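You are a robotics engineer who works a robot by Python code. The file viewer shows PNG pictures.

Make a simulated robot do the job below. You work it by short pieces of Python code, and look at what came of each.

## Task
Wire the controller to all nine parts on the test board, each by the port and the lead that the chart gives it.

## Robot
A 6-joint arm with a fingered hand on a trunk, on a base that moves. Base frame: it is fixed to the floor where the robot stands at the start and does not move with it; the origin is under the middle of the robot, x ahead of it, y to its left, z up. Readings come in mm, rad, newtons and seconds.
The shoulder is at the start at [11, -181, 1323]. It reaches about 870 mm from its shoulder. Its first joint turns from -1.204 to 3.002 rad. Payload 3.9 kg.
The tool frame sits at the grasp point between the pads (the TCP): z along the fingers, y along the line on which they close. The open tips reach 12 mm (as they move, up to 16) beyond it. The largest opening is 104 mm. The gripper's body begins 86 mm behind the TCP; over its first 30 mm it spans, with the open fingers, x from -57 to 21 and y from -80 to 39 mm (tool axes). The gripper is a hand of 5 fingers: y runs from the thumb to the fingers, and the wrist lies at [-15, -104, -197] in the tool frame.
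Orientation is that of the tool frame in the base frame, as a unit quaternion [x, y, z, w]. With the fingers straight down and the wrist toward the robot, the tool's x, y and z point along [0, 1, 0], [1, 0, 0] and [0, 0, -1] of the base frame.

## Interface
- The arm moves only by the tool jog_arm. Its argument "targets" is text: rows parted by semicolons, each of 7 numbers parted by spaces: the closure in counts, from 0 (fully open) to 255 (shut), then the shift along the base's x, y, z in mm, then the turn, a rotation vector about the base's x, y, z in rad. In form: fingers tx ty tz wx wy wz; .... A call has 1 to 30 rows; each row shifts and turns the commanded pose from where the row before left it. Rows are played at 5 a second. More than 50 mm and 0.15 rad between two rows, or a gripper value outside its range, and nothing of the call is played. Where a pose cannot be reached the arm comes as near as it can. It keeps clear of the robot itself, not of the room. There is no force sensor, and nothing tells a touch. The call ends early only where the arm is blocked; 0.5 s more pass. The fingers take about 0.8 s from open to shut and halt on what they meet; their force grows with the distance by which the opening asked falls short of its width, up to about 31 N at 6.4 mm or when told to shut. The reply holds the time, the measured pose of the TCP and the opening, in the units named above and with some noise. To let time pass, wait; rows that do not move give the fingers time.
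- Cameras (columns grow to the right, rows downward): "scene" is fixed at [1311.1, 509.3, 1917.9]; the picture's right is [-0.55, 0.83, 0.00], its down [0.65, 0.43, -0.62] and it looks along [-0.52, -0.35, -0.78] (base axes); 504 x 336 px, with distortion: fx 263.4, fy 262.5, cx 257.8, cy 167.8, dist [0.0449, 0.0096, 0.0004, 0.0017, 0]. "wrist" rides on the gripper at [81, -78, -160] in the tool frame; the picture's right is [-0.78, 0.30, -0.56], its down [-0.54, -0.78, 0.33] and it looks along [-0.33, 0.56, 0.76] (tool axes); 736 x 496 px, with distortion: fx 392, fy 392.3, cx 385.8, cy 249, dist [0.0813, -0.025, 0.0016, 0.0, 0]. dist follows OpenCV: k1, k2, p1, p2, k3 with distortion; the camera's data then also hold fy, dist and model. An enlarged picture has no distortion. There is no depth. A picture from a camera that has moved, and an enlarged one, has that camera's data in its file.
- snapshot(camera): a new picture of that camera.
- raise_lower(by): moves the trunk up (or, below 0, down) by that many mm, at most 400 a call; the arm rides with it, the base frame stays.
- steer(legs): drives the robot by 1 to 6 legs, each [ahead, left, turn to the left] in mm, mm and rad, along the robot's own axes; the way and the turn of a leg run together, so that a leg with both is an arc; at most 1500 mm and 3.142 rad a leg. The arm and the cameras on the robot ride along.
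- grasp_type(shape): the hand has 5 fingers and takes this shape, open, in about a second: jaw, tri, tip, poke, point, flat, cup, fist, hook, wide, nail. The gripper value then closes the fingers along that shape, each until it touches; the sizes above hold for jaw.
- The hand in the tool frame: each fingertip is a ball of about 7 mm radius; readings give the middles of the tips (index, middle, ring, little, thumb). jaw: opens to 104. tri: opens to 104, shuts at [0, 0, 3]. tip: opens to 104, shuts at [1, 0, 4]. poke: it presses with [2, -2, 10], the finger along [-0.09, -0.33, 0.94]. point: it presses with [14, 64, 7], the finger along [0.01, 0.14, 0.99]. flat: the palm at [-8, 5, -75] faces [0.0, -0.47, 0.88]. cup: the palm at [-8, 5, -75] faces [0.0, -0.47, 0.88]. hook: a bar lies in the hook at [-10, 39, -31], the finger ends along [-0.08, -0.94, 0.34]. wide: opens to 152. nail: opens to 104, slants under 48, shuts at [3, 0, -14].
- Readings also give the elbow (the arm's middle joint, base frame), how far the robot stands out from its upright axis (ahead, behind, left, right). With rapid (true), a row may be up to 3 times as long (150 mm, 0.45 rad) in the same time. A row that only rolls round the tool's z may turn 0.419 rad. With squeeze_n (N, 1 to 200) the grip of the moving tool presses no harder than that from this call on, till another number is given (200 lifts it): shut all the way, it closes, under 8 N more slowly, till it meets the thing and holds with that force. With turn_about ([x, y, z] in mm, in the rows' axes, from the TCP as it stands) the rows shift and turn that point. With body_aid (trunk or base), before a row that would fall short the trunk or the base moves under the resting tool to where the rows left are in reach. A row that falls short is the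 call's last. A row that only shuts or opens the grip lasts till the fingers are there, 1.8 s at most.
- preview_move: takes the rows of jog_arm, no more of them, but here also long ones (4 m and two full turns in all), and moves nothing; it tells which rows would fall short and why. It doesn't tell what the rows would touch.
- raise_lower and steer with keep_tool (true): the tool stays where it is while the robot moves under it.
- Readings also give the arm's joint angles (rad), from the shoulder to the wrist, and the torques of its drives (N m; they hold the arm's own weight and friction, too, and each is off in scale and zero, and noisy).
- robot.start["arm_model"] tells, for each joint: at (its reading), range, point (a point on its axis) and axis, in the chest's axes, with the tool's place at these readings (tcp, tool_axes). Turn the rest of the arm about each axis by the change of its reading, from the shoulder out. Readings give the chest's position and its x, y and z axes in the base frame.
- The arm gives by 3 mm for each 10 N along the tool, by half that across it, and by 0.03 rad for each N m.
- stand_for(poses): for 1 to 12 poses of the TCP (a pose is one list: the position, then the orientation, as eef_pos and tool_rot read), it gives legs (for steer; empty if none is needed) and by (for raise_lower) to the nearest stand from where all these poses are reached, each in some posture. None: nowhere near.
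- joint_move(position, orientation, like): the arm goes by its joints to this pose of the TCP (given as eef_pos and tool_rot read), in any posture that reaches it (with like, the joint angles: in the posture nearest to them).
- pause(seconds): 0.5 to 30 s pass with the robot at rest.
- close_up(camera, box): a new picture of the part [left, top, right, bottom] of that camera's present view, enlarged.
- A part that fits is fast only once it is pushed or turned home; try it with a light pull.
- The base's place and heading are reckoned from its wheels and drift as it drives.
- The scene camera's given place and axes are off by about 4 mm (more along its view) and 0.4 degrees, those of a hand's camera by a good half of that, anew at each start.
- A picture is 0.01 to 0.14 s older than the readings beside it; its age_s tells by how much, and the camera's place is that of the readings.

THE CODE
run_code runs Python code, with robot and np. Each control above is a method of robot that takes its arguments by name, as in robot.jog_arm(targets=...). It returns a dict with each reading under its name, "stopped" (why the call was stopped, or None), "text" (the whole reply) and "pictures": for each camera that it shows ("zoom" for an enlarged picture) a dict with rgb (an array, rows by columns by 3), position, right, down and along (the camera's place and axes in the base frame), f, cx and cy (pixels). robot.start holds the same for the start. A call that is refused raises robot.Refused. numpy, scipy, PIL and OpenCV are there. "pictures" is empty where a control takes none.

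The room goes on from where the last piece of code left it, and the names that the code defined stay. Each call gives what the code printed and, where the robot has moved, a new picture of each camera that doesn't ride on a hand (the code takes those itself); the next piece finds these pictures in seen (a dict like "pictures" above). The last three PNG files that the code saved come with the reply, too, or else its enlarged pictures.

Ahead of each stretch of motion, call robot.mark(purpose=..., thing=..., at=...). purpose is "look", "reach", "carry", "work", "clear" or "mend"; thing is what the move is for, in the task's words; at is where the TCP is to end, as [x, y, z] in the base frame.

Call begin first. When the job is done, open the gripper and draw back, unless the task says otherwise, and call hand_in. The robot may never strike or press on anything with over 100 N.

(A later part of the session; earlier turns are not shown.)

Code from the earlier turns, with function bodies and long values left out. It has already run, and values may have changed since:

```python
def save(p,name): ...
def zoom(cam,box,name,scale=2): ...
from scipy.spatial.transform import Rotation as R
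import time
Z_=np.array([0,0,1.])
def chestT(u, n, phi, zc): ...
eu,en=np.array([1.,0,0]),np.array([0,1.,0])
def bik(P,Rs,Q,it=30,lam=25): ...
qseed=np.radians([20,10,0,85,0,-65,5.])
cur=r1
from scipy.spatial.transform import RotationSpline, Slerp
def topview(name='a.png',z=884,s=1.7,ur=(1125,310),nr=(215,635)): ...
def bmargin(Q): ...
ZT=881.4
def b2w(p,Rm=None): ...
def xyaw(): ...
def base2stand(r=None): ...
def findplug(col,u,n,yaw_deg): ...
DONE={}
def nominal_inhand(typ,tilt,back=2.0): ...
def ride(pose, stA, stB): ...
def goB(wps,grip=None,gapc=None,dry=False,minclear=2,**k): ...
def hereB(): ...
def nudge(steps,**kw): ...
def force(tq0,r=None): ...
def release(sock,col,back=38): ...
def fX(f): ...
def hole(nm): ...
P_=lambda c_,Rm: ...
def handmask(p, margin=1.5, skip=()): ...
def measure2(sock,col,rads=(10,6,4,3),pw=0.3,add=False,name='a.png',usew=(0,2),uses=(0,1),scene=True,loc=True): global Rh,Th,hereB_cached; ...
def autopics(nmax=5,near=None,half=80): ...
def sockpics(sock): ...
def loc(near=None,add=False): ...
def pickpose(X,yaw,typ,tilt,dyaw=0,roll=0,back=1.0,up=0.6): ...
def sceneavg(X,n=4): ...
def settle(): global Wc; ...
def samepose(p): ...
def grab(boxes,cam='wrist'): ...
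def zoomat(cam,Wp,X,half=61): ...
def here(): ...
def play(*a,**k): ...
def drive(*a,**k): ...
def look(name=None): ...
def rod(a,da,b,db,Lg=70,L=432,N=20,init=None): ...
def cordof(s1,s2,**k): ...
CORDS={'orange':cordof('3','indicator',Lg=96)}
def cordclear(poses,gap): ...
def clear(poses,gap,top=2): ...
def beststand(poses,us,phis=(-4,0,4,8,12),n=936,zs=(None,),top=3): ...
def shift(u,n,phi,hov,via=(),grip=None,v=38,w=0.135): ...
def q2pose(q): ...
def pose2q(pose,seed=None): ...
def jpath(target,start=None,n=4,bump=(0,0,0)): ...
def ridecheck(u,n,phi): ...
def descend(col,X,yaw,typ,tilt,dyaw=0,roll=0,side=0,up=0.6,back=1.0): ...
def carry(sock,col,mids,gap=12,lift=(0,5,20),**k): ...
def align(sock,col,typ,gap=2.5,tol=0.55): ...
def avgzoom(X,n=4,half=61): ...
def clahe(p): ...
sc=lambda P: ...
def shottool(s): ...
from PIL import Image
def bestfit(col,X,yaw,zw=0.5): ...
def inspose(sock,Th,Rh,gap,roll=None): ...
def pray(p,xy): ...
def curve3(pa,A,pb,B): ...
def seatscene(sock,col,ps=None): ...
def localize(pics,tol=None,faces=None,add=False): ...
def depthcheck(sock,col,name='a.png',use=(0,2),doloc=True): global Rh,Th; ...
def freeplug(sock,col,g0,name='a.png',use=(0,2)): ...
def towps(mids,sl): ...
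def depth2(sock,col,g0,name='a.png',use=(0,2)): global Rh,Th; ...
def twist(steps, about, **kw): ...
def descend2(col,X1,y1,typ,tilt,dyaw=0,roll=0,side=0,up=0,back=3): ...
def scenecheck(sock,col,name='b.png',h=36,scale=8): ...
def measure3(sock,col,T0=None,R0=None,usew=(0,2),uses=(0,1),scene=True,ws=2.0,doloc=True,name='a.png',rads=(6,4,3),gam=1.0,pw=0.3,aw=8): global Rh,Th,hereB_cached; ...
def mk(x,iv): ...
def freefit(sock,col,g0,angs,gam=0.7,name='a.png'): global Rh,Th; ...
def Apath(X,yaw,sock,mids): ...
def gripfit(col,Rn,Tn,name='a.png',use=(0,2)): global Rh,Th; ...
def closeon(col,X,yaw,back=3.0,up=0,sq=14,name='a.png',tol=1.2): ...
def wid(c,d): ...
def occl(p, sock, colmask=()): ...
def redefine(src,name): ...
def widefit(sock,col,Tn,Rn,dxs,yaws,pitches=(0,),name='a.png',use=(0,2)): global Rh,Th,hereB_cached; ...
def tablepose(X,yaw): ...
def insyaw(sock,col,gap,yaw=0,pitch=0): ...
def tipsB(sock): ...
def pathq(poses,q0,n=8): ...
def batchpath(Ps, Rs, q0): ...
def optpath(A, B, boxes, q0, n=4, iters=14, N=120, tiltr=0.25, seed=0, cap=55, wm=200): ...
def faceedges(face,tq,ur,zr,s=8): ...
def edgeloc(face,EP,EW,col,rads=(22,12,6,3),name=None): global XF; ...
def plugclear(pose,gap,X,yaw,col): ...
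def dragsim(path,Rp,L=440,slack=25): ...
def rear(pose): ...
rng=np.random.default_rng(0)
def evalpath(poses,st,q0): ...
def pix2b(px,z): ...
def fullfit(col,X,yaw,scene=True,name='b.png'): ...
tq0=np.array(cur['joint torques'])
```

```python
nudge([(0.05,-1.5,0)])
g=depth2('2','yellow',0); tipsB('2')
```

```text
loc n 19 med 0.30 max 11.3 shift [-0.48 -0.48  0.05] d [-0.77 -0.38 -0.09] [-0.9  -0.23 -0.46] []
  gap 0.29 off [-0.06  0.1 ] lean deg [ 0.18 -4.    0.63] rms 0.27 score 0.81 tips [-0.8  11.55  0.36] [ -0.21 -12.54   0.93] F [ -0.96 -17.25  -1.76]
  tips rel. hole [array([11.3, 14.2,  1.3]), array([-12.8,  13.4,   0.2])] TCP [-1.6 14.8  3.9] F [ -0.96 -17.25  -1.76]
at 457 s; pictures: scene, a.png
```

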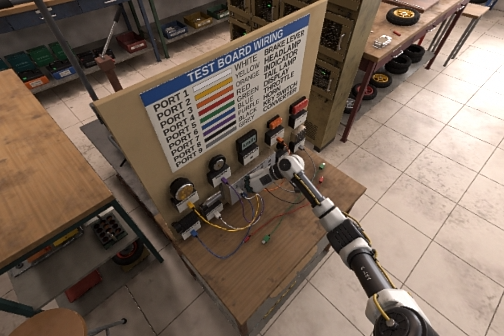

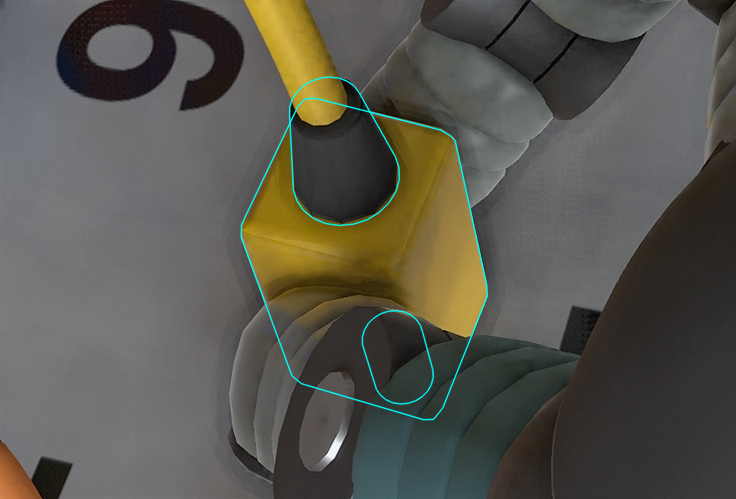

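```python
nudge([(0,4.5,0.3),(0,4.5,0.3)]); print(force(tq0)[0])
p0,R0_=release('2','yellow')
CORDS['yellow']=cordof('headlamp','2')
Xr,yr,c1=findplug('red',438,448,200)
pk=pickpose(Xr,yr,'B',47,back=3,up=0.3); T_,R_=nominal_inhand('B',47,3); ip=inspose('tail',T_,R_,0)
print(clear([pk],25),clear([ip],11,top=3),clear([ip],25,top=3))
for n in (940,980,1020):
    print(n,beststand([pk,(pk[0]+[0,0,60],pk[1]),inspose('tail',T_,R_,40),ip],[600,650,700,750,800,850,900,950],phis=(-8,-4,0,4,8,12),n=n,top=6))
topview('t.png')
```

```text
[ 0.4  -2.51  1.08]
red [441.16 450.04] yaw 201.1 rms 0.28
[('table', 'idx', 8.8), ('relkey', 'idx', 127.5)] [('tail', 'idx', 9.0), ('tail^', 'lit', 14.0), ('board', 'idx', 51.2)] [('tail', 'idx', 9.0), ('tail^', 'lit', 14.0), ('board', 'idx', 51.2)]
940 [(800, 4, 1322, 0.21, 63), (850, 4, 1322, 0.36, 46), (800, 0, 1322, 0.14, 62), (850, 0, 1322, 0.29, 41), (800, 8, 1322, 0.27, 39), (750, 8, 1322, 0.11, 54)]
980 [(750, 12, 1322, 0.22, 56), (800, 8, 1322, 0.3, 49), (750, 8, 1322, 0.16, 65), (800, 4, 1322, 0.24, 44), (800, 12, 1322, 0.37, 41), (800, 0, 1322, 0.18, 34)]
1020 [(750, 12, 1322, 0.27, 49), (700, 12, 1322, 0.15, 64), (750, 8, 1322, 0.22, 42), (700, 8, 1322, 0.1, 60), (750, 4, 1322, 0.17, 30), (800, 12, 1322, 0.4, 24)]
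at 459 s; pictures: scene, t.png
```

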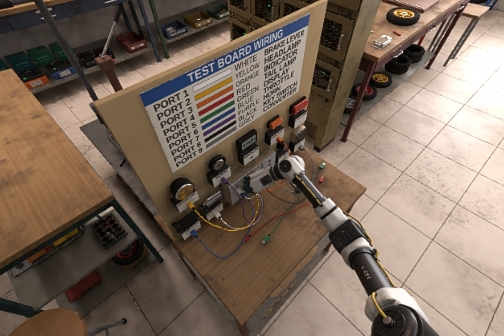

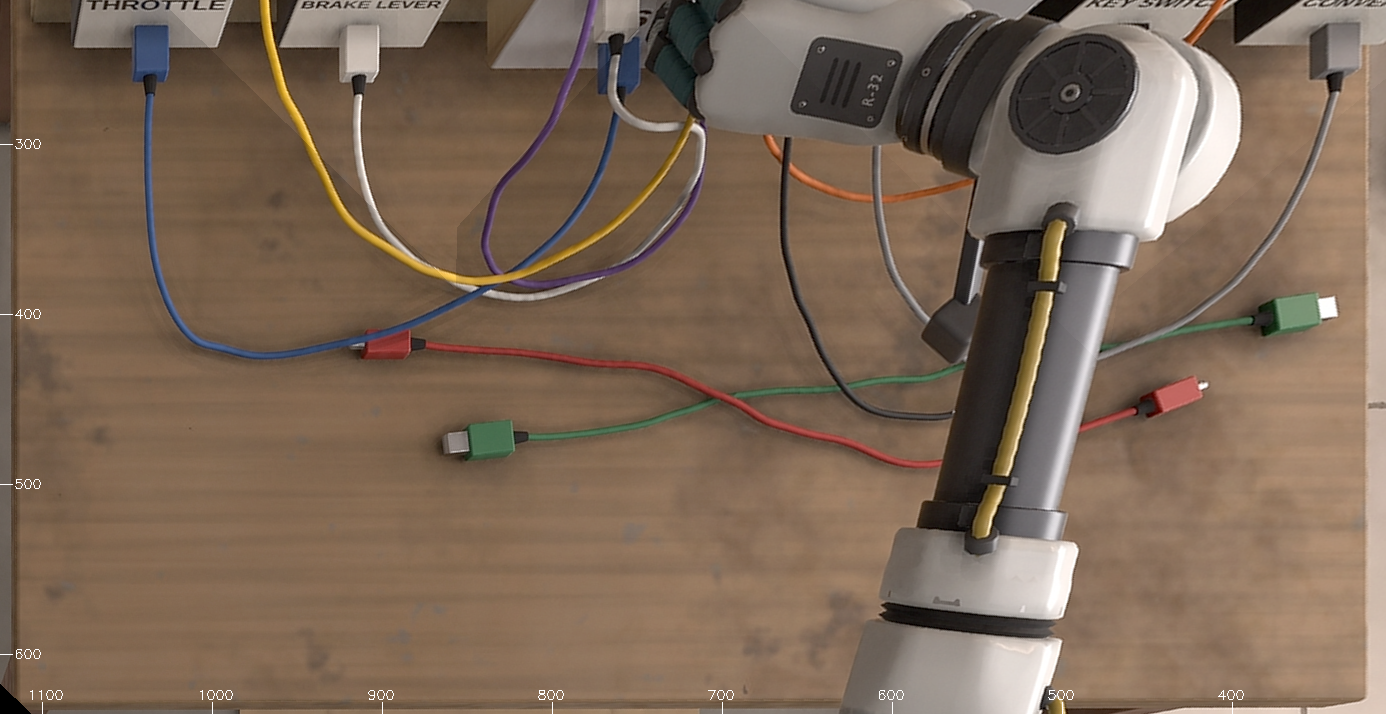

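```python
Th,Rh=T_,R_
ip=inspose('tail',T_,R_,9+12); sl=Slerp([0,1],R.from_matrix([pk[1],ip[1]])); res=[]; t0=time.time(); zc=cur['chest position'][2]
def qat(pose,st):
    c,Cm=chestT(*st); return bik((Cm.T@(pose[0]-c))[None],(Cm.T@pose[1])[None],qseed[None].copy(),30)[0][0]
for k in range(3000):
    st=(rng.uniform(740,850),rng.uniform(940,1020),np.radians(rng.uniform(0,12)),zc)
    f1=rng.uniform(0,0.8); P1=(np.array([rng.uniform(280,430),rng.uniform(540,660),rng.uniform(1040,1140)]),sl(f1).as_matrix())
    f2=rng.uniform(f1,1); P2=(np.array([rng.uniform(360,430),rng.uniform(390,460),rng.uniform(1110,1135)]),sl(f2).as_matrix())
    ps_=[pk,(pk[0]+[0,8,25],pk[1]),P1,P2,ip]; pts=[rear(x) for x in ps_]; Lf=dragsim(pts+[hole('tail')+en*36],(875,418),L=400,slack=0)
    if Lf[1]<492: continue
    b=evalpath(ps_+[inspose('tail',T_,R_,-5)],st,qat(pk,st))
    if b[0]>0.14 and b[1]>42: res.append((Lf,st,P1,P2,f1,f2,b,np.linalg.norm(np.diff(pts,axis=0),axis=1).sum()))
    if time.time()-t0>90: break
res.sort(key=lambda r:-(min(r[0][1],520)-0.1*r[7]+0.2*min(r[6][1],55))); print(len(res),k)
for r in res[:10]: print(r[0].round(),np.round(r[1][:2]),round(np.degrees(r[1][2]),1),r[2][0].round(),r[3][0].round(),np.round(r[4:6],2),np.round(r[6][:3],2),round(r[7]))
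```

```text
0 1657
at 459 s; pictures: none, as the robot has not moved
```

```python
res=[]; t0=time.time(); nL=0
for k in range(6000):
    st=(rng.uniform(720,850),rng.uniform(960,1080),np.radians(rng.uniform(0,16)),zc)
    f1=rng.uniform(0,1); P1=(np.array([rng.uniform(260,430),rng.uniform(480,640),rng.uniform(1000,1180)]),sl(f1).as_matrix())
    f2=rng.uniform(f1,1); P2=(np.array([rng.uniform(360,430),rng.uniform(390,460),rng.uniform(1110,1135)]),sl(f2).as_matrix())
    ps_=[pk,(pk[0]+[0,8,25],pk[1]),P1,P2,ip]; pts=[rear(x) for x in ps_]; Lf=dragsim(pts+[hole('tail')+en*36],(875,418),L=400,slack=0)
    if Lf[1]<465: continue
    nL+=1
    b=evalpath(ps_+[inspose('tail',T_,R_,-5)],st,qat(pk,st))
    if b[0]>0.05 and b[1]>30: res.append((Lf,st,P1,P2,f1,f2,b,np.linalg.norm(np.diff(pts,axis=0),axis=1).sum()))
    if time.time()-t0>90: break
res.sort(key=lambda r:-r[0][1]); print(len(res),nL,k)
for r in res[:12]: print(r[0].round(),np.round(r[1][:2]),round(np.degrees(r[1][2]),1),r[2][0].round(),r[3][0].round(),np.round(r[4:6],2),np.round(r[6][:3],2),round(r[7]))
for P in ((400,600,1000),(400,650,1125),(330,620,1125),(450,700,1125),(450,650,1180),(500,680,1150)):
    print(P,dragsim([np.array([460,457,888.]),np.array(P,float),hole('tail')+en*36],(875,418),L=400,slack=0))
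```

```text
0 270 578
(400, 600, 1000) [705.61 433.35]
(400, 650, 1125) [673.85 487.06]
(330, 620, 1125) [622.94 490.47]
(450, 700, 1125) [675.77 484.41]
(450, 650, 1180) [667.89 494.94]
(500, 680, 1150) [687.35 467.08]
at 459 s; pictures: none, as the robot has not moved
```

```python
st=(800,960,np.radians(5),zc); print(evalpath([pk,(pk[0]+[0,8,25],pk[1]),(np.array([430,440,1100.]),sl(0.5).as_matrix()),ip],st,qat(pk,st)),qat(pk,st))
for n in (945,980):
    print(beststand([pk,(pk[0]+[0,0,60],pk[1])],[900,950,1000,1050,1107],phis=(-4,0,5,10.7),n=n,top=20))
```

```text
(-1, np.float64(8.360689981801045), np.float64(3.7577044585725994), array([-1.03,  2.31,  0.  ,  1.2 ,  0.84,  0.85, -0.01])) [-0.02  0.2   0.    1.7  -0.38 -0.84 -0.34]
[(900, -4, 1322, 0.37, 74), (900, 0, 1322, 0.44, 74), (900, 5, 1322, 0.52, 72), (950, -4, 1322, 0.51, 71), (950, 0, 1322, 0.56, 70), (1000, -4, 1322, 0.63, 66), (950, 5, 1322, 0.64, 64), (1000, 0, 1322, 0.67, 62), (1050, -4, 1322, 0.74, 58), (1000, 5, 1322, 0.74, 55), (1050, 0, 1322, 0.77, 54), (900, 11, 1322, 0.64, 48), (1107, -4, 1322, 0.85, 47), (1050, 5, 1322, 0.82, 45), (1107, 0, 1322, 0.89, 43), (1107, 5, 1322, 0.91, 36), (950, 11, 1322, 0.64, 27), (1107, 11, 1322, 0.61, 6), (1000, 11, 1322, 0.41, 1), (1050, 11, 1322, -1.0, 0)]
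[(900, 0, 1322, 0.45, 71), (900, 5, 1322, 0.52, 71), (900, -4, 1322, 0.41, 70), (900, 11, 1322, 0.61, 68), (950, -4, 1322, 0.53, 68), (950, 0, 1322, 0.57, 68), (950, 5, 1322, 0.64, 66), (1000, -4, 1322, 0.64, 63), (1000, 0, 1322, 0.69, 62), (1000, 5, 1322, 0.73, 58), (1050, -4, 1322, 0.73, 56), (950, 11, 1322, 0.72, 54), (1050, 0, 1322, 0.79, 54), (1050, 5, 1322, 0.82, 49), (1107, -4, 1322, 0.83, 43), (1000, 11, 1322, 0.8, 42), (1107, 0, 1322, 0.89, 42), (1107, 5, 1322, 0.94, 38), (1050, 11, 1322, 0.85, 34), (1107, 11, 1322, 0.94, 29)]
at 459 s; pictures: none, as the robot has not moved
```

```python
def reachf(h): return np.interp(h,[0,150,240,340,390,420,450],[400,360,322,235,160,100,0])
def dragb(P,L0):
    # P [N,K,3] rear path ; returns L track
    L=np.tile(np.array(L0,float),(len(P),1)); T=[]
    for k in range(P.shape[1]):
        d=P[:,k,:2]-L; ds=np.linalg.norm(d,axis=1); L=L+d/ds[:,None]*np.maximum(ds-reachf(P[:,k,2]-ZT-4),0)[:,None]; T.append(L)
    return np.stack(T,1)
def chestb(S):
    Cm=R.from_rotvec(np.outer(-np.pi/2+S[:,2],Z_)).as_matrix(); return np.c_[S[:,:2],np.full(len(S),zc)]+Cm@np.array([-26.3,-4.4,0]),Cm
def segb(pa,Ra,pb,Rb,n):
    dv=(R.from_matrix(Rb)*R.from_matrix(Ra).inv()).as_rotvec()
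    return [(pa+(pb-pa)*s,(R.from_rotvec(dv*s)*R.from_matrix(Ra)).as_matrix()) for s in np.arange(1,n+1)/n]
def runb(poses,S,Q,st,it=10):
    c,Cm=chestb(S)
    for p,Rm in poses:
        Qn,ok,sv=bik(np.einsum('nji,nj->ni',Cm,p-c),Cm.transpose(0,2,1)@Rm,Q,it); st['M']=np.minimum(st['M'],np.where(ok,bmargin(Qn),-1)); st['SV']=np.minimum(st['SV'],sv); st['TR']+=np.abs(Qn-Q).max(1)*(it<20); Q=Qn
    return Q
def cem(f,lo,hi,N=160,iters=22,seed=0):
    rng=np.random.default_rng(seed); lo,hi=np.array(lo,float),np.array(hi,float); mu=(lo+hi)/2; sd=(hi-lo)/2.5; best=None
    for it in range(iters):
        X=np.clip(mu+sd*rng.standard_normal((N,len(mu))),lo,hi)
        if best is not None: X[0]=best[1]
        sc=f(X); i=np.argsort(-sc)[:N//7]; mu=X[i].mean(0); sd=0.7*X[i].std(0)+0.3*sd
        if best is None or sc[i[0]]>best[0]: best=(sc[i[0]],X[i[0]].copy())
    return best
dvR=(R.from_matrix(ip[1])*R.from_matrix(pk[1]).inv()).as_rotvec()
def wp(V): return V[:,:3],(R.from_rotvec(np.c_[V[:,4:6],np.zeros(len(V))])*R.from_rotvec(V[:,3:4]*dvR)*R.from_matrix(pk[1])).as_matrix()
def fred(X,out=False):
    N=len(X); SA,SB=X[:,:3],X[:,3:6]; W1,W2,W4=wp(X[:,6:12]),wp(X[:,12:18]),wp(X[:,18:24]); t=lambda P:(np.tile(P[0],(N,1)),np.tile(P[1],(N,1,1)))
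    st=dict(M=np.full(N,9.),SV=np.full(N,999.),TR=np.zeros(N)); Q=runb([t(pk)],SA,np.tile(qseed,(N,1)),st,30)
    a=segb(*t(pk),*W1,4)+segb(*W1,*W2,4); Q=runb(a,SA,Q,st)
    (cA,CA),(cB,CB)=chestb(SA),chestb(SB); D=CB@CA.transpose(0,2,1); W3=(np.einsum('nij,nj->ni',D,W2[0]-cA)+cB,D@W2[1])
    r_=segb(*W2,*W3,6); b=segb(*W3,*W4,4)+segb(*W4,*t(ip),4)+[t(inspose('tail',T_,R_,-5))]; Q=runb(b,SB,Q,st)
    P=np.stack([p+Rm@(T_-R_[:,0]*30) for p,Rm in a+r_+b],1); T=dragb(P,(875,418)); Lf=T[:,-1]; Ln=np.linalg.norm(np.diff(P,axis=1),axis=2).sum(1)
    g=np.interp(T[...,0],[600,700,750,800,830],[440,450,465,470,474]); near=np.exp(-((T[...,1]-g)/14)**2); low=(near*np.maximum(375-(P[...,2]-ZT),0)).max(1); hit=(np.maximum(T[...,0]-790,0)*np.maximum(T[...,1]-440,0)/20).max(1)
    sc=np.minimum(np.minimum(st['M']*220,st['SV']),50)-2*st['TR']-0.02*Ln-0.6*np.maximum(520-Lf[:,1],0)-0.5*low-hit-0.1*np.maximum(640-Lf[:,0],0)-8*(np.abs(X[:,[10,11,16,17,22,23]]).sum(1))
    return (st,Lf,Ln,low,hit,W1,W2,W3,W4,T) if out else sc
tl=0.35
lo=[880,945,-0.1, 740,945,-0.05, 480,450,1020,-0.8,-tl,-tl, 580,480,1250,-0.8,-tl,-tl, 380,400,1120,0,-tl,-tl]
hi=[1110,1080,0.25, 870,1040,0.25, 680,520,1180,0.8,tl,tl, 740,600,1320,1,tl,tl, 480,500,1230,1,tl,tl]
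sols=[]
for seed in range(3):
    t0=time.time(); sc,x=cem(fred,lo,hi,seed=seed,iters=26); o=fred(x[None],True); sols.append(x)
    print(round(sc,1),x[:6].round(2),x[6:].reshape(3,6).round(2).tolist(),'W3',o[7][0].round(),o[0],o[1].round(),o[2:5],round(time.time()-t0))
```

```text
18.5 [ 924.06 1049.81    0.1   750.97  991.45    0.04] [[550.97, 469.2, 1044.62, 0.07, -0.01, 0.01], [620.73, 565.46, 1284.07, -0.04, -0.22, 0.09], [409.12, 422.11, 1184.0, 0.27, -0.04, 0.01]] W3 [[ 423.  524. 1284.]] {'M': array([0.23]), 'SV': array([50.38]), 'TR': array([3.54])} [[605. 521.]] (array([890.18]), array([0.03]), array([0.])) 33
21.6 [ 923.73 1016.74    0.16  778.91  979.34    0.09] [[567.42, 471.42, 1086.17, -0.17, -0.02, -0.0], [607.22, 569.99, 1268.55, -0.29, -0.19, 0.11], [421.23, 419.2, 1153.09, 0.08, 0.0, 0.02]] W3 [[ 434.  554. 1269.]] {'M': array([0.23]), 'SV': array([52.37]), 'TR': array([3.99])} [[636. 520.]] (array([857.66]), array([0.03]), array([0.])) 31
21.5 [971.12 997.86   0.04 774.6  984.54   0.08] [[556.93, 461.48, 1086.3, -0.24, 0.0, 0.04], [604.43, 577.74, 1267.82, -0.3, -0.1, 0.2], [411.38, 407.5, 1153.72, 0.31, -0.01, -0.0]] W3 [[ 429.  547. 1268.]] {'M': array([0.23]), 'SV': array([50.21]), 'TR': array([4.04])} [[636. 520.]] (array([857.53]), array([0.06]), array([0.])) 32
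at 459 s; pictures: none, as the robot has not moved
```

```python
xs=sols[2]; stA=base2stand(); stB=(xs[0],xs[1],xs[2],zc)
H=(pk[0]+[0,10,80],pk[1]); Hr=ride(H,stA,stB); print(Hr[0])
p0,R0_=hereB(); w1=(p0+[0,12,20],R0_); w2=(p0+[-3,55,42],R0_)
for b in ((0,20,30),(-20,0,40),(0,0,50)):
    wps=[w1,w2]+jpath(Hr,start=w2,n=4,bump=b); print([w[0].round() for w in wps])
    goB(wps,dry=True,gapc=25)
Image.new('RGB',(4,4)).save('z.png')
```

```text
[668.96 352.86 971.99]
[array([ 762.,  301., 1032.]), array([ 759.,  344., 1054.]), array([ 737.,  360., 1055.]), array([ 714.,  368., 1043.]), array([ 692.,  365., 1014.]), array([669., 353., 972.])]
14 rows margin 0.71 sv 48 step 0.19 qend [8, 38, 90, 9, -47, -25] [('plug2', 'idx', 3.6), ('rel2', 'idx', 6.7), ('orange', -4, 'idx', [715, 340, 991])]
every row is in reach
[array([ 762.,  301., 1032.]), array([ 759.,  344., 1054.]), array([ 723.,  346., 1062.]), array([ 694.,  348., 1053.]), array([ 677.,  351., 1021.]), array([669., 353., 972.])]
14 rows margin 0.76 sv 55 step 0.18 qend [8, 38, 90, 9, -47, -25] [('plug2', 'idx', 3.6), ('rel2', 'idx', 6.7), ('orange', -4, 'idx', [715, 340, 991])]
every row is in reach
[array([ 762.,  301., 1032.]), array([ 759.,  344., 1054.]), array([ 737.,  346., 1069.]), array([ 714.,  348., 1063.]), array([ 692.,  351., 1028.]), array([669., 353., 972.])]
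14 rows margin 0.76 sv 56 step 0.19 qend [8, 38, 90, 9, -47, -25] [('plug2', 'idx', 3.6), ('rel2', 'idx', 6.7), ('orange', -4, 'idx', [715, 340, 991])]
every row is in reach
at 459 s; pictures: scene
```

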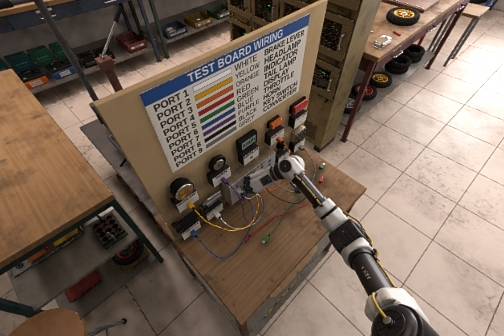

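```python
H=(pk[0]+[20,85,150],pk[1]); Hr=ride(H,stA,stB); print(Hr[0])
wps=[w1,w2]+jpath(Hr,start=w2,n=3,bump=(0,5,20)); print([w[0].round() for w in wps])
goB(wps,dry=True,gapc=25)
P=[ride(Hr,np.array(stA)+(np.array(stB)-np.array(stA))*s,stA) for s in np.linspace(0,1,20)]; print(clear(P,25))
print(evalpath([H,(pk[0]+[0,5,50],pk[1]),pk],stB,qat(H,stB)))
Image.new('RGB',(4,4)).save('z.png')
```

```text
[ 677.59  430.   1041.99]
[array([ 762.,  301., 1032.]), array([ 759.,  344., 1054.]), array([ 732.,  377., 1068.]), array([ 705.,  406., 1063.]), array([ 678.,  430., 1042.])]
15 rows margin -1.00 sv 0 step 0.44 qend [-29, 81, 113, 4, -45, 29] [('plug2', 'idx', 3.6), ('rel2', 'idx', 6.8)]
would fall short: row 14 (row 14: the arm can't take that pose from this posture; short by 4.0 mm and 0.017 rad; the last pose is in reach with the trunk moved by -400.0 mm; with body_aid the robot looks for a place from which the rows are in reach)
[('table', 'idx', 99.0), ('rel3', 'idx', 101.4)]
(np.float64(0.6123326378941998), np.float64(47.79147053161875), np.float64(1.1410187167716195), array([ 0.18,  0.52,  0.  ,  1.32,  0.04, -0.61, -0.49]))
at 459 s; pictures: scene
```

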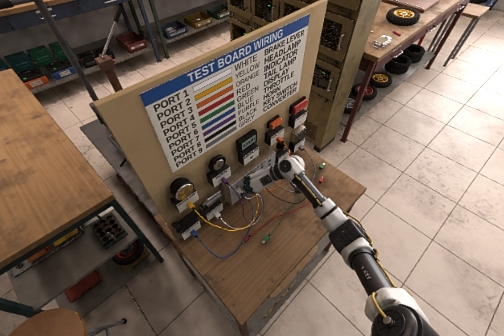

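```python
print(np.degrees(pose2q(Hr)[0]).round(),np.degrees(qat(H,stB)).round(),np.degrees(cur['joint angles']).round())
for dH in ((20,60,120),(10,70,110),(30,85,150)):
    H=(pk[0]+dH,pk[1]); Hr=ride(H,stA,stB); print(Hr[0].round())
    mids=optpath(w2,Hr,[((700,770),(360,420),(1040,1090),(0.1,0.9))],pose2q(w2,np.array(cur['joint angles']))[0],iters=10)
    wps=[w1,w2]+mids; goB(wps,dry=True,gapc=25)
    P=[ride(Hr,np.array(stA)+(np.array(stB)-np.array(stA))*s,stA) for s in np.linspace(0,1,20)]; print(clear(P,25))
Image.new('RGB',(4,4)).save('z.png')
```

```text
[-23.  73.   0. 114.   8. -48.  18.] [-26.  76.   0. 114.   5. -47.  24.] [  33.   44.    0.   68.   83.  -71. -115.]
[ 681.  405. 1012.]
  margin 0.63 sv 53 travel 1.8 [[729.27, 360.0, 1041.23, 0.66, -0.0, 0.0]]
13 rows margin 0.64 sv 53 step 0.23 qend [-6, 51, 107, 9, -52, -9] [('plug2', 'idx', 3.6), ('rel2', 'idx', 6.8)]
every row is in reach
[('rel3', 'idx', 70.5), ('plug3', 'idx', 80.0)]
[ 670.  414. 1002.]
  margin 0.64 sv 48 travel 1.8 [[716.86, 367.42, 1040.18, 0.7, 0.0, 0.0]]
13 rows margin 0.64 sv 48 step 0.24 qend [-11, 54, 107, 8, -48, -4] [('plug2', 'idx', 3.6), ('rel2', 'idx', 6.8)]
every row is in reach
[('rel3', 'idx', 80.5), ('rel8', 'idx', 89.7)]
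[ 687.  431. 1042.]
  margin 0.50 sv 5 travel 2.2 [[722.67, 381.97, 1050.48, 0.63, 0.0, -0.0]]
13 rows margin 0.50 sv 5 step 0.28 qend [-23, 73, 115, 6, -49, 19] [('plug2', 'idx', 3.6), ('rel2', 'idx', 6.8)]
every row is in reach
[('table', 'idx', 99.0), ('rel3', 'idx', 101.9)]
at 459 s; pictures: scene
```

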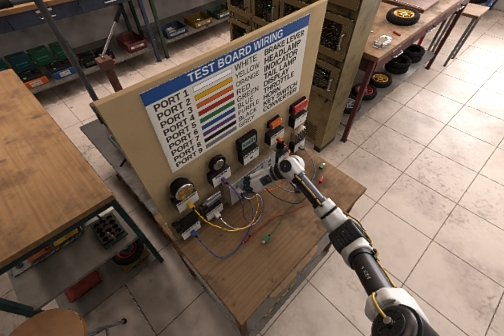

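```python
H=(pk[0]+(20,64,118),pk[1]); Hr=ride(H,stA,stB)
mids=optpath(w2,Hr,[((700,770),(365,420),(1045,1090),(0.1,0.9))],pose2q(w2,np.array(cur['joint angles']))[0],iters=10)
robot.mark(purpose='reach',thing='red lead',at=b2w(pk[0]).tolist())
goB([w1,w2]+mids,gapc=25,minclear=-8)
r=drive(stB[0],stB[1],np.degrees(stB[2])); print(base2stand(),hereB()[0])
loc()
cs=[seatscene(s,DONE[s]) for s in ('2','headlamp','1','3')]; Image.fromarray(np.hstack(cs)).save('c.png')
goB([(pk[0]+[3,8,60],pk[1]),(pk[0]+[0,0,20],pk[1])],gapc=25)
loc(); Xr,yr=bestfit('red',Xr,yr,zw=2); save(Wc,'w.png')
```

```text
margin 0.62 sv 51 travel 1.8 [[726.5, 365.0, 1045.31, 0.71, -0.0, -0.0]]
13 rows margin 0.62 sv 51 step 0.24 qend [-8, 51, 108, 9, -52, -8] [('plug2', 'idx', 3.6), ('rel2', 'idx', 6.8)]
  err [ 0.06  1.56 -1.31] [ 3.11  1.18 -5.89] gap 26.9 t 462.5
stand [ 973.94 1000.63    0.04 1322.6 ] hand [ 459.95  520.2  1009.79]
(np.float64(974.1512932373474), np.float64(1002.7571555659387), np.float64(0.03788030278522658), 1322.6) [ 464.41  519.71 1009.32]
  loc n 24 med 0.37 max 1.3 shift [-0.53 -0.09  0.29] d [ 0.   -0.   -0.36] [ 0.71 -1.06 -0.05] []
  scene seat 2 yellow gap 0.2 score 51
  scene seat headlamp yellow gap 0.6 score 42
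  scene seat 1 white gap 0.5 score 42
  scene seat 3 orange gap 0.5 score 26
6 rows margin 0.63 sv 52 step 0.13 qend [12, 31, 78, 5, -38, -30] [('table', 'idx', 28.8), ('relkey', 'idx', 125.3)]
  err [-0.44 -0.84 -1.02] [ 1.34  2.98 -3.44] gap 26.9 t 466.4
  loc n 8 med 0.21 max 0.6 shift [0.64 0.08 0.57] d [0.37 0.09 0.12] [-0.32  0.1   0.9 ] []
  plug [440.6  450.16 887.81] yaw 200.9 rms 0.24
  tips in plug frame [-3.13 23.04 20.66] [ -3.01 -19.05  21.87]
at 466 s; pictures: scene, c.png, b.png, w.png
```

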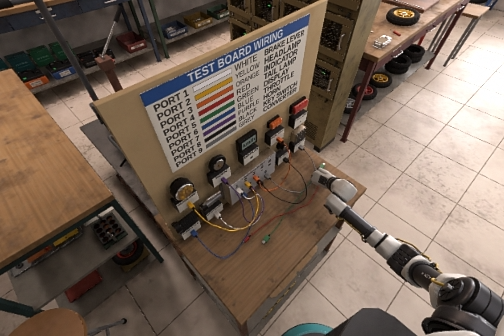

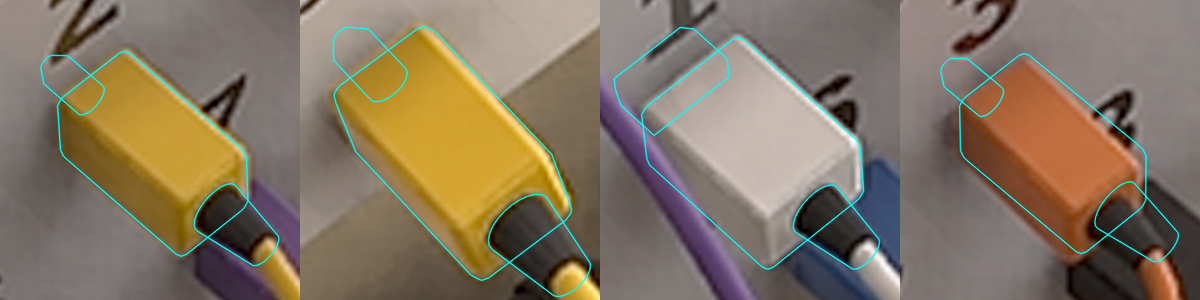

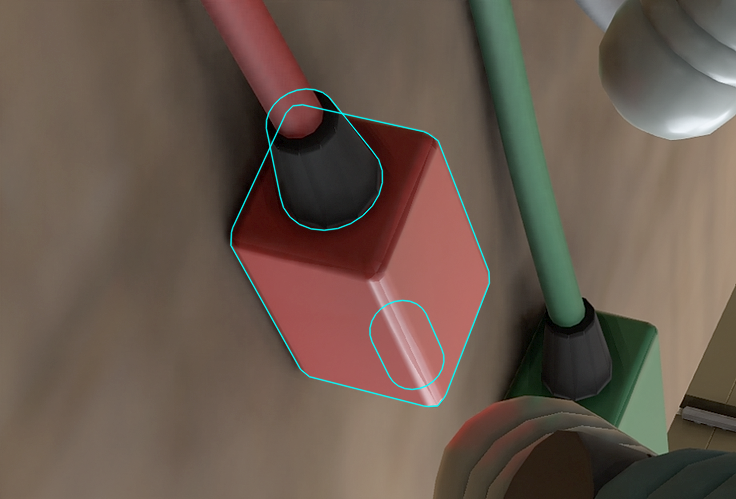

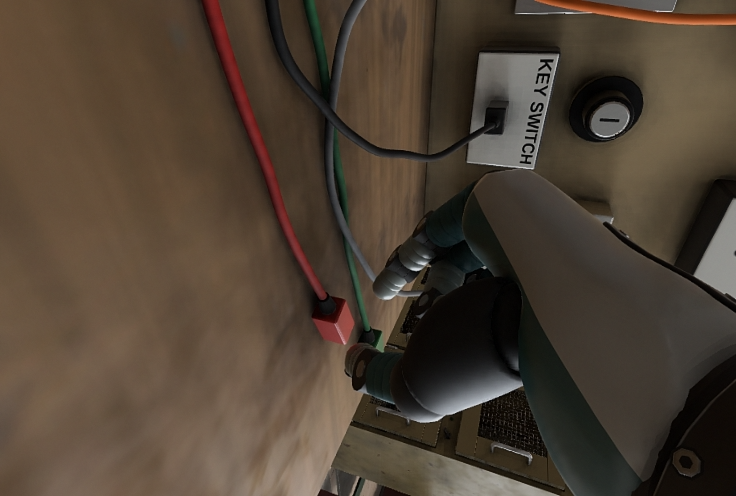

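```python
Xr,yr=descend2('red',Xr,yr,'B',47,side=-0.8,up=0.3,back=3.5); save(Wc,'w.png')
```

```text
2 rows margin 0.67 sv 63 step 0.03 qend [11, 30, 74, 3, -35, -29] [('table', 'idx', 8.3), ('relkey', 'idx', 125.5)]
  err [ 0.55 -0.56  0.99] [-1.26  1.92  5.83] gap 26.9 t 467.2
  plug [441.05 449.78 888.43] yaw 200.8 rms 0.26
  tips in plug frame [-3.22 21.02  0.7 ] [ -3.   -21.08   1.81]
at 467 s; pictures: scene, b.png, w.png
```

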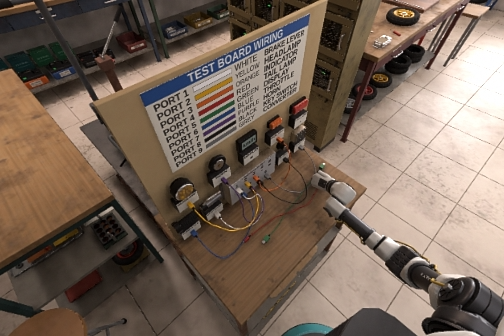

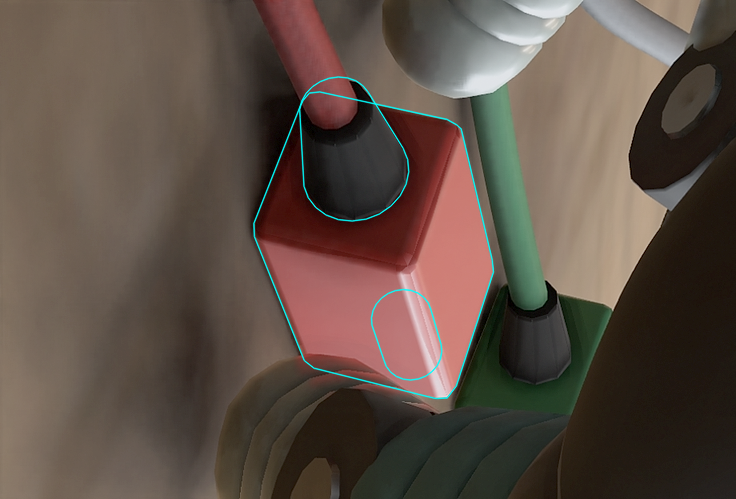

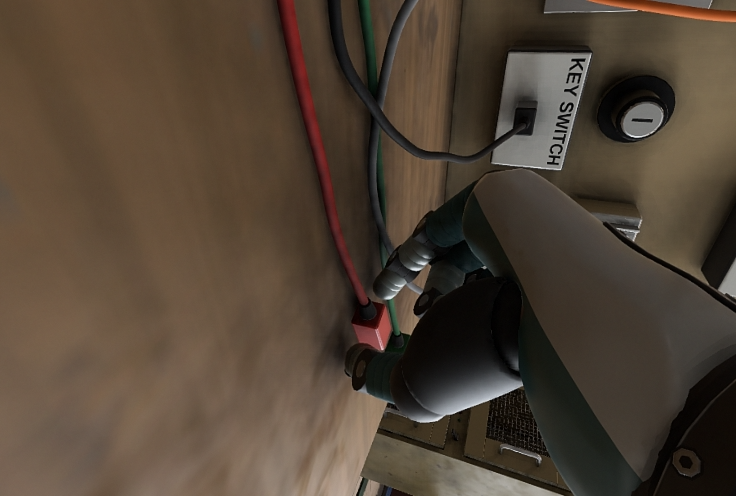

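```python
closeon('red',Xr,yr,back=3,up=0.3,sq=14,name='a.png'); Tr_=Th.copy()
o=fred(xs[None],True); W1,W2,W3,W4=[(w[0][0],w[1][0]) for w in o[5:9]]
p0,R0_=hereB(); wps=[(p0+[4,4,22],R0_),W1,W2]
goB(wps,gapc=11,v=34,w=0.125,dry=True)
print(np.c_[o[9][0]].round().astype(int).tolist())
```

```text
[0.9, 11.1, 4.2] [-1.5, -11.9, 2.9] 8.8
  in hand [-0.81 -0.15  6.33] dev deg [-2.35  0.22  1.05] rms 0.29 score 0.81 tips [-2.59 11.26  0.65] [ -2.2  -11.83   2.36]
15 rows margin 0.25 sv 63 step 0.13 qend [37, -1, 129, -45, -100, -55] [('table', 'idx', 15.4), ('relindicator', 'ring', 127.4)]
every row is in reach
[[875, 418], [875, 418], [875, 418], [875, 418], [875, 418], [870, 420], [835, 438], [782, 474], [762, 485], [740, 495], [716, 503], [690, 510], [663, 515], [636, 520], [636, 520], [636, 520], [636, 520], [636, 520], [636, 520], [636, 520], [636, 520], [636, 520], [636, 520]]
at 469 s; pictures: scene, a.png
```

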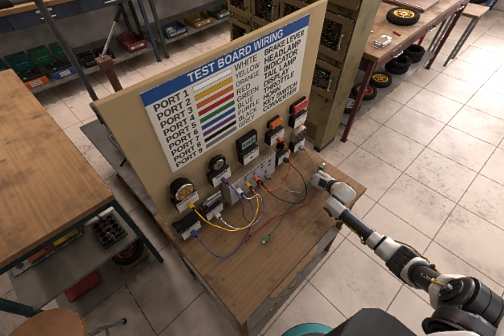

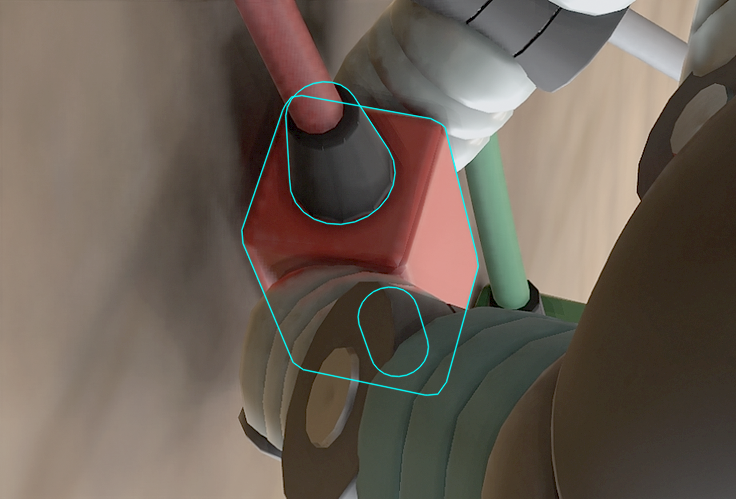

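```python
robot.mark(purpose='carry',thing='red lead to tail lamp',at=b2w(inspose('tail',Th,Rh,0)[0]).tolist())
goB(wps,gapc=11,v=34,w=0.125)
gripfit('red',Rh,Th,name='a.png'); topview('t.png'); save(Wc,'w.png')
```

```text
15 rows margin 0.25 sv 63 step 0.13 qend [37, -1, 129, -45, -100, -55] [('table', 'idx', 15.4), ('relindicator', 'ring', 127.4)]
  err [ 1.93 -0.54 -1.  ] [-5.13 -6.86 -0.83] gap 8.8 t 472.3
  in hand [-0.94  0.01  6.34] dev deg [ 0.2  -1.67 -0.83] rms 0.24 score 0.83 tips [-2.83 11.07  0.59] [ -2.82 -12.18   1.57]
at 473 s; pictures: scene, a.png, t.png, w.png
```

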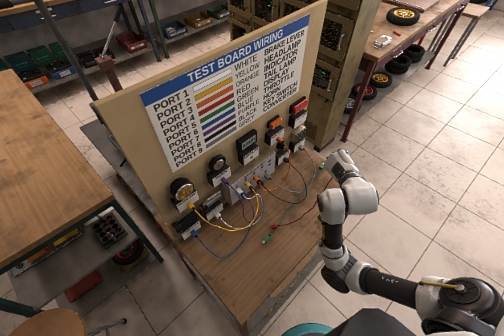

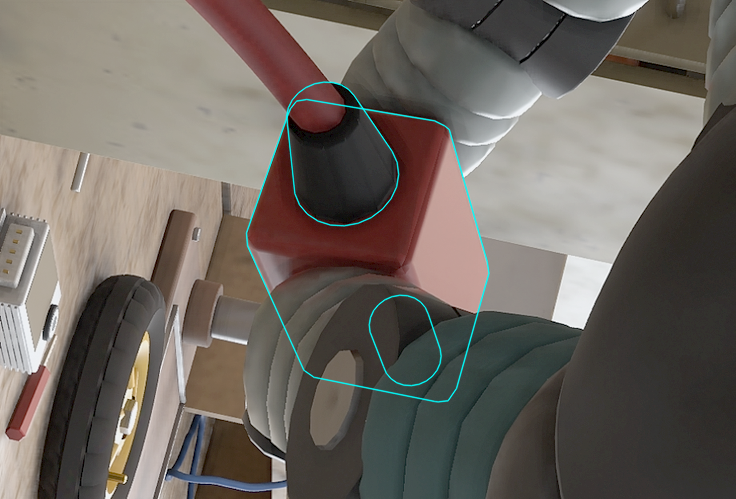

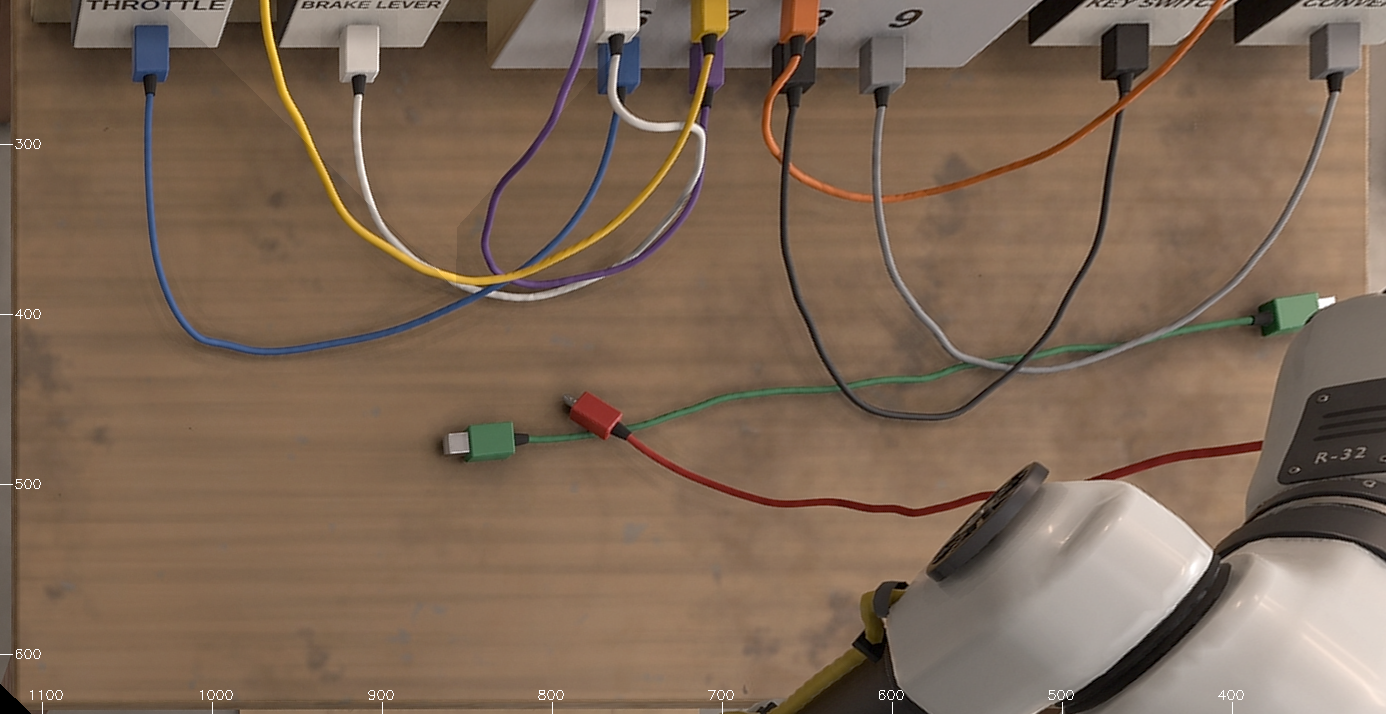

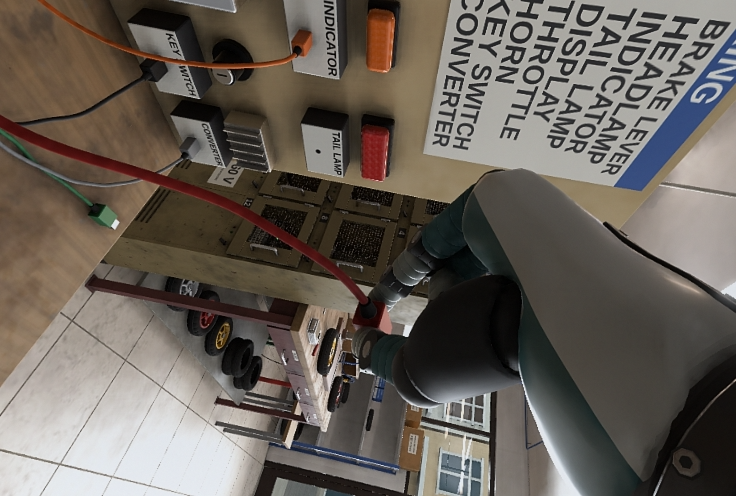

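```python
ridecheck(xs[3],xs[4]+5,np.degrees(xs[5]))
r=drive(xs[3],xs[4]+5,np.degrees(xs[5])); print(base2stand(),hereB()[0])
loc(); gripfit('red',Rh,Th,name='a.png'); topview('t.png')
```

```text
ride to [ 426.64  547.49 1266.83] [('table', 'idx', 99.0), ('tail^', 'idx', 251.7)]
stand [ 774.62  987.29    0.09 1322.4 ] hand [ 423.51  546.62 1266.49]
(np.float64(775.529511956526), np.float64(987.345751645799), np.float64(0.08728539736302032), 1322.4) [ 429.03  546.09 1265.9 ]
  loc n 15 med 0.37 max 4.1 shift [-4.42  1.77  0.63] d [-0.01  0.   -0.21] [0.22 1.32 0.04] ['tail']
  in hand [-1.02  0.28  6.72] dev deg [ 0.52 -0.12 -0.17] rms 0.21 score 0.85 tips [-3.19 10.79  0.7 ] [ -3.11 -12.45   1.89]
at 475 s; pictures: scene, a.png, t.png
```

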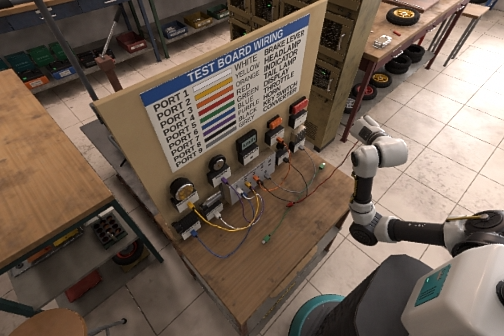

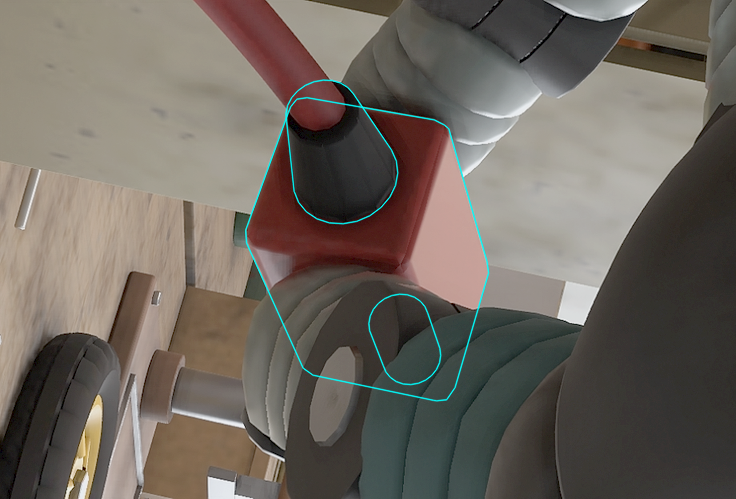

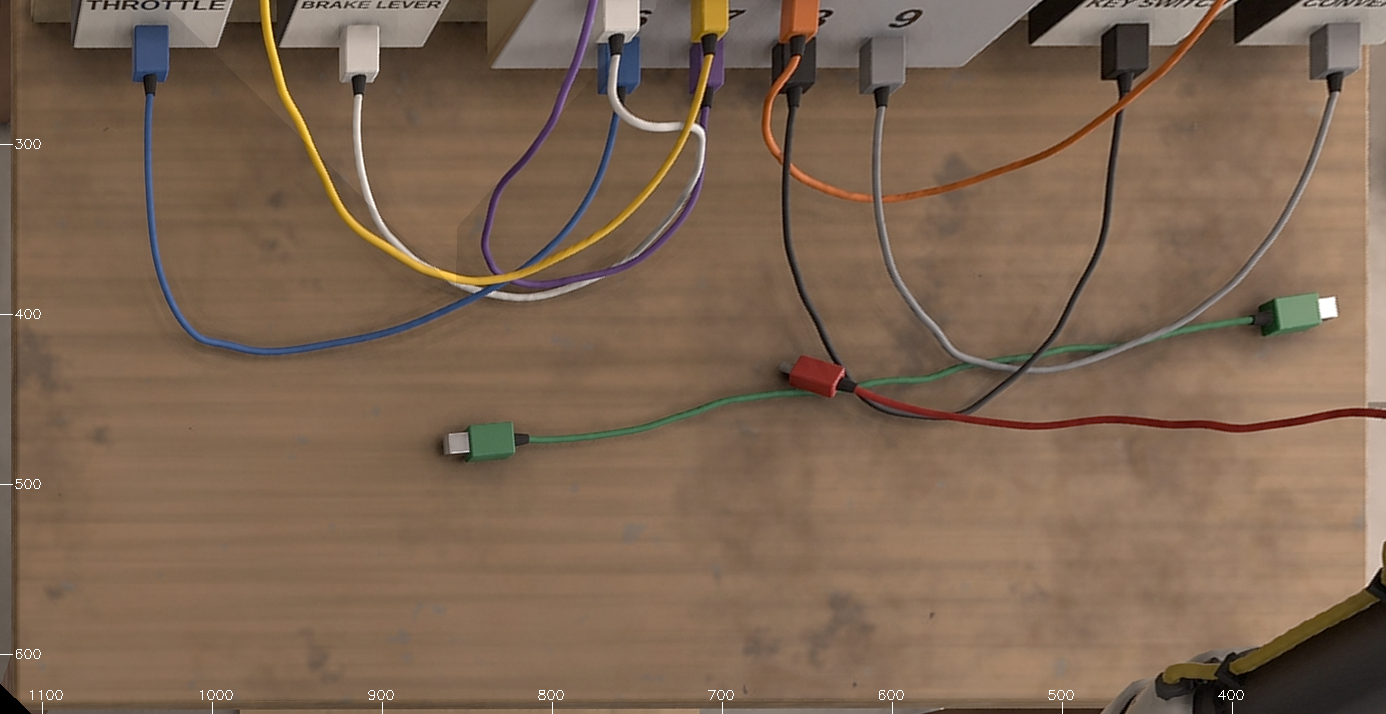

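```python
p0,R0_=hereB(); ip=inspose('tail',Th,Rh,9+12); Scur=np.array(base2stand()[:3]); print(rear((p0,R0_)))
dv2=(R.from_matrix(ip[1])*R.from_matrix(R0_).inv()).as_rotvec(); RE=Th-Rh[:,0]*30
def wp2(V):
    Rm=(R.from_rotvec(np.c_[V[:,4:6],np.zeros(len(V))])*R.from_rotvec(V[:,3:4]*dv2)*R.from_matrix(R0_)).as_matrix(); return V[:,:3]-Rm@RE,Rm
def fl(X,out=False):
    N=len(X); S_=np.tile(Scur,(N,1)); t=lambda P:(np.tile(P[0],(N,1)),np.tile(P[1],(N,1,1))); W=[t((p0,R0_))]+[wp2(X[:,6*i:6*i+6]) for i in range(X.shape[1]//6)]+[t(ip)]
    st=dict(M=np.full(N,9.),SV=np.full(N,999.),TR=np.zeros(N)); a=sum([segb(*A,*B,4) for A,B in zip(W[:-1],W[1:])],[]); runb(a,S_,np.tile(cur['joint angles'],(N,1)),st)
    P=np.stack([p+Rm@RE for p,Rm in a],1); Ln=np.linalg.norm(np.diff(P,axis=1),axis=2).sum(1); pit=np.min([(Rm@Rh[:,0])[:,2] for p,Rm in a[:12]],0)
    sc=np.minimum(np.minimum(st['M']*250,st['SV']),48)-2*st['TR']-0.02*Ln-6*np.abs(X.reshape(N,-1,6)[...,4:]).sum((1,2))-30*np.maximum(-pit,0)
    return (st,Ln,pit,[(w[0][0],w[1][0]) for w in W[1:]]) if out else sc
tl=0.5
lo=[560,465,1360,-0.3,-tl,-tl, 560,545,1350,-0.3,-tl,-tl, 440,470,1200,-0.3,-tl,-tl, 400,380,1125,0.2,-tl,-tl]
hi=[620,500,1385,1,tl,tl, 620,570,1375,1,tl,tl, 520,530,1280,1,tl,tl, 450,440,1180,1,tl,tl]
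sol2=[]
for seed in range(3):
    sc,x=cem(fl,lo,hi,seed=seed,iters=24,N=140); o=fl(x[None],True); sol2.append(o[3]); print(round(sc,1),x.reshape(-1,6).round(2).tolist(),o[:3])
zoom('scene',[260,175,320,215],'z.png',1)
```

```text
[ 448.04  547.54 1257.49]
-22.1 [[560.79, 487.28, 1371.58, -0.18, 0.14, -0.12], [560.0, 545.04, 1367.2, -0.3, 0.18, -0.22], [464.71, 479.2, 1257.21, 0.13, -0.01, -0.01], [434.85, 423.33, 1165.99, 0.3, 0.02, 0.0]] ({'M': array([0.]), 'SV': array([59.42]), 'TR': array([3.87])}, array([564.34]), array([0.1]))
13.0 [[562.17, 466.58, 1379.06, 0.61, -0.34, -0.16], [569.37, 545.77, 1369.06, 0.93, 0.03, -0.01], [495.14, 476.57, 1270.58, 0.61, 0.09, -0.02], [430.62, 399.26, 1142.35, 0.66, 0.04, 0.03]] ({'M': array([0.15]), 'SV': array([38.56]), 'TR': array([4.4])}, array([599.33]), array([-0.02]))
-29.4 [[585.86, 480.18, 1360.97, 0.37, -0.08, -0.17], [560.0, 547.71, 1358.3, -0.02, 0.15, -0.21], [461.04, 480.44, 1261.38, 0.19, 0.0, 0.08], [407.64, 395.37, 1160.03, 0.29, 0.16, -0.09]] ({'M': array([-0.02]), 'SV': array([59.42]), 'TR': array([3.8])}, array([585.36]), array([0.]))
at 475 s; pictures: z.png
```

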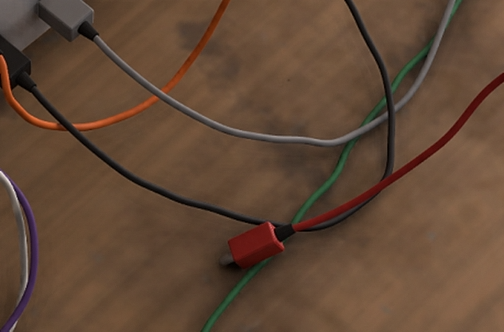

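```python
lo=[545,465,1360,0.35,-tl,-tl, 540,540,1350,0.5,-tl,-tl, 440,470,1200,0.3,-tl,-tl, 400,380,1125,0.3,-tl,-tl]
hi=[610,500,1385,1.2,tl,tl, 600,565,1375,1.3,tl,tl, 520,530,1280,1.1,tl,tl, 450,440,1180,1,tl,tl]
sol2=[]
for seed in range(3):
    sc,x=cem(fl,lo,hi,seed=seed,iters=30,N=140); o=fl(x[None],True); sol2.append((sc,o[3])); print(round(sc,1),x.reshape(-1,6).round(2).tolist(),o[:3])
wps=max(sol2,key=lambda s:s[0])[1]; goB(wps[:2],gapc=11,v=30,w=0.125,dry=True); goB(wps,gapc=11,v=30,w=0.125,dry=True)
Image.new('RGB',(4,4)).save('z.png')
```

```text
19.3 [[574.1, 465.03, 1376.88, 0.62, -0.34, -0.01], [562.73, 540.26, 1369.81, 1.15, -0.03, -0.0], [497.95, 470.95, 1278.71, 1.01, 0.0, 0.01], [437.33, 393.45, 1161.19, 0.94, 0.0, -0.0]] ({'M': array([0.17]), 'SV': array([40.99]), 'TR': array([3.73])}, array([583.97]), array([-0.]))
18.8 [[570.15, 465.0, 1380.49, 0.61, -0.35, -0.07], [571.17, 540.06, 1370.67, 1.05, -0.01, 0.0], [508.12, 470.42, 1271.64, 0.99, 0.0, 0.0], [428.96, 398.63, 1136.56, 0.89, 0.01, 0.01]] ({'M': array([0.16]), 'SV': array([40.94]), 'TR': array([3.67])}, array([602.24]), array([-0.]))
18.9 [[560.25, 465.0, 1371.49, 0.61, -0.33, -0.0], [569.14, 540.2, 1366.25, 1.07, -0.02, -0.01], [483.93, 471.24, 1268.81, 0.98, -0.0, 0.01], [432.94, 406.79, 1168.5, 0.88, -0.0, -0.0]] ({'M': array([0.16]), 'SV': array([40.14]), 'TR': array([3.69])}, array([579.69]), array([0.]))
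17 rows margin 0.15 sv 46 step 0.25 qend [58, 50, 120, 100, -98, -54] [('table', 'idx', 99.0), ('board', 'idx', 212.4)]
every row is in reach
29 rows margin 0.14 sv 43 step 0.28 qend [53, 35, 64, 70, -85, -107] [('tail', 'th', 30.9), ('tail^', 'lit', 34.2)]
every row is in reach
at 475 s; pictures: scene
```

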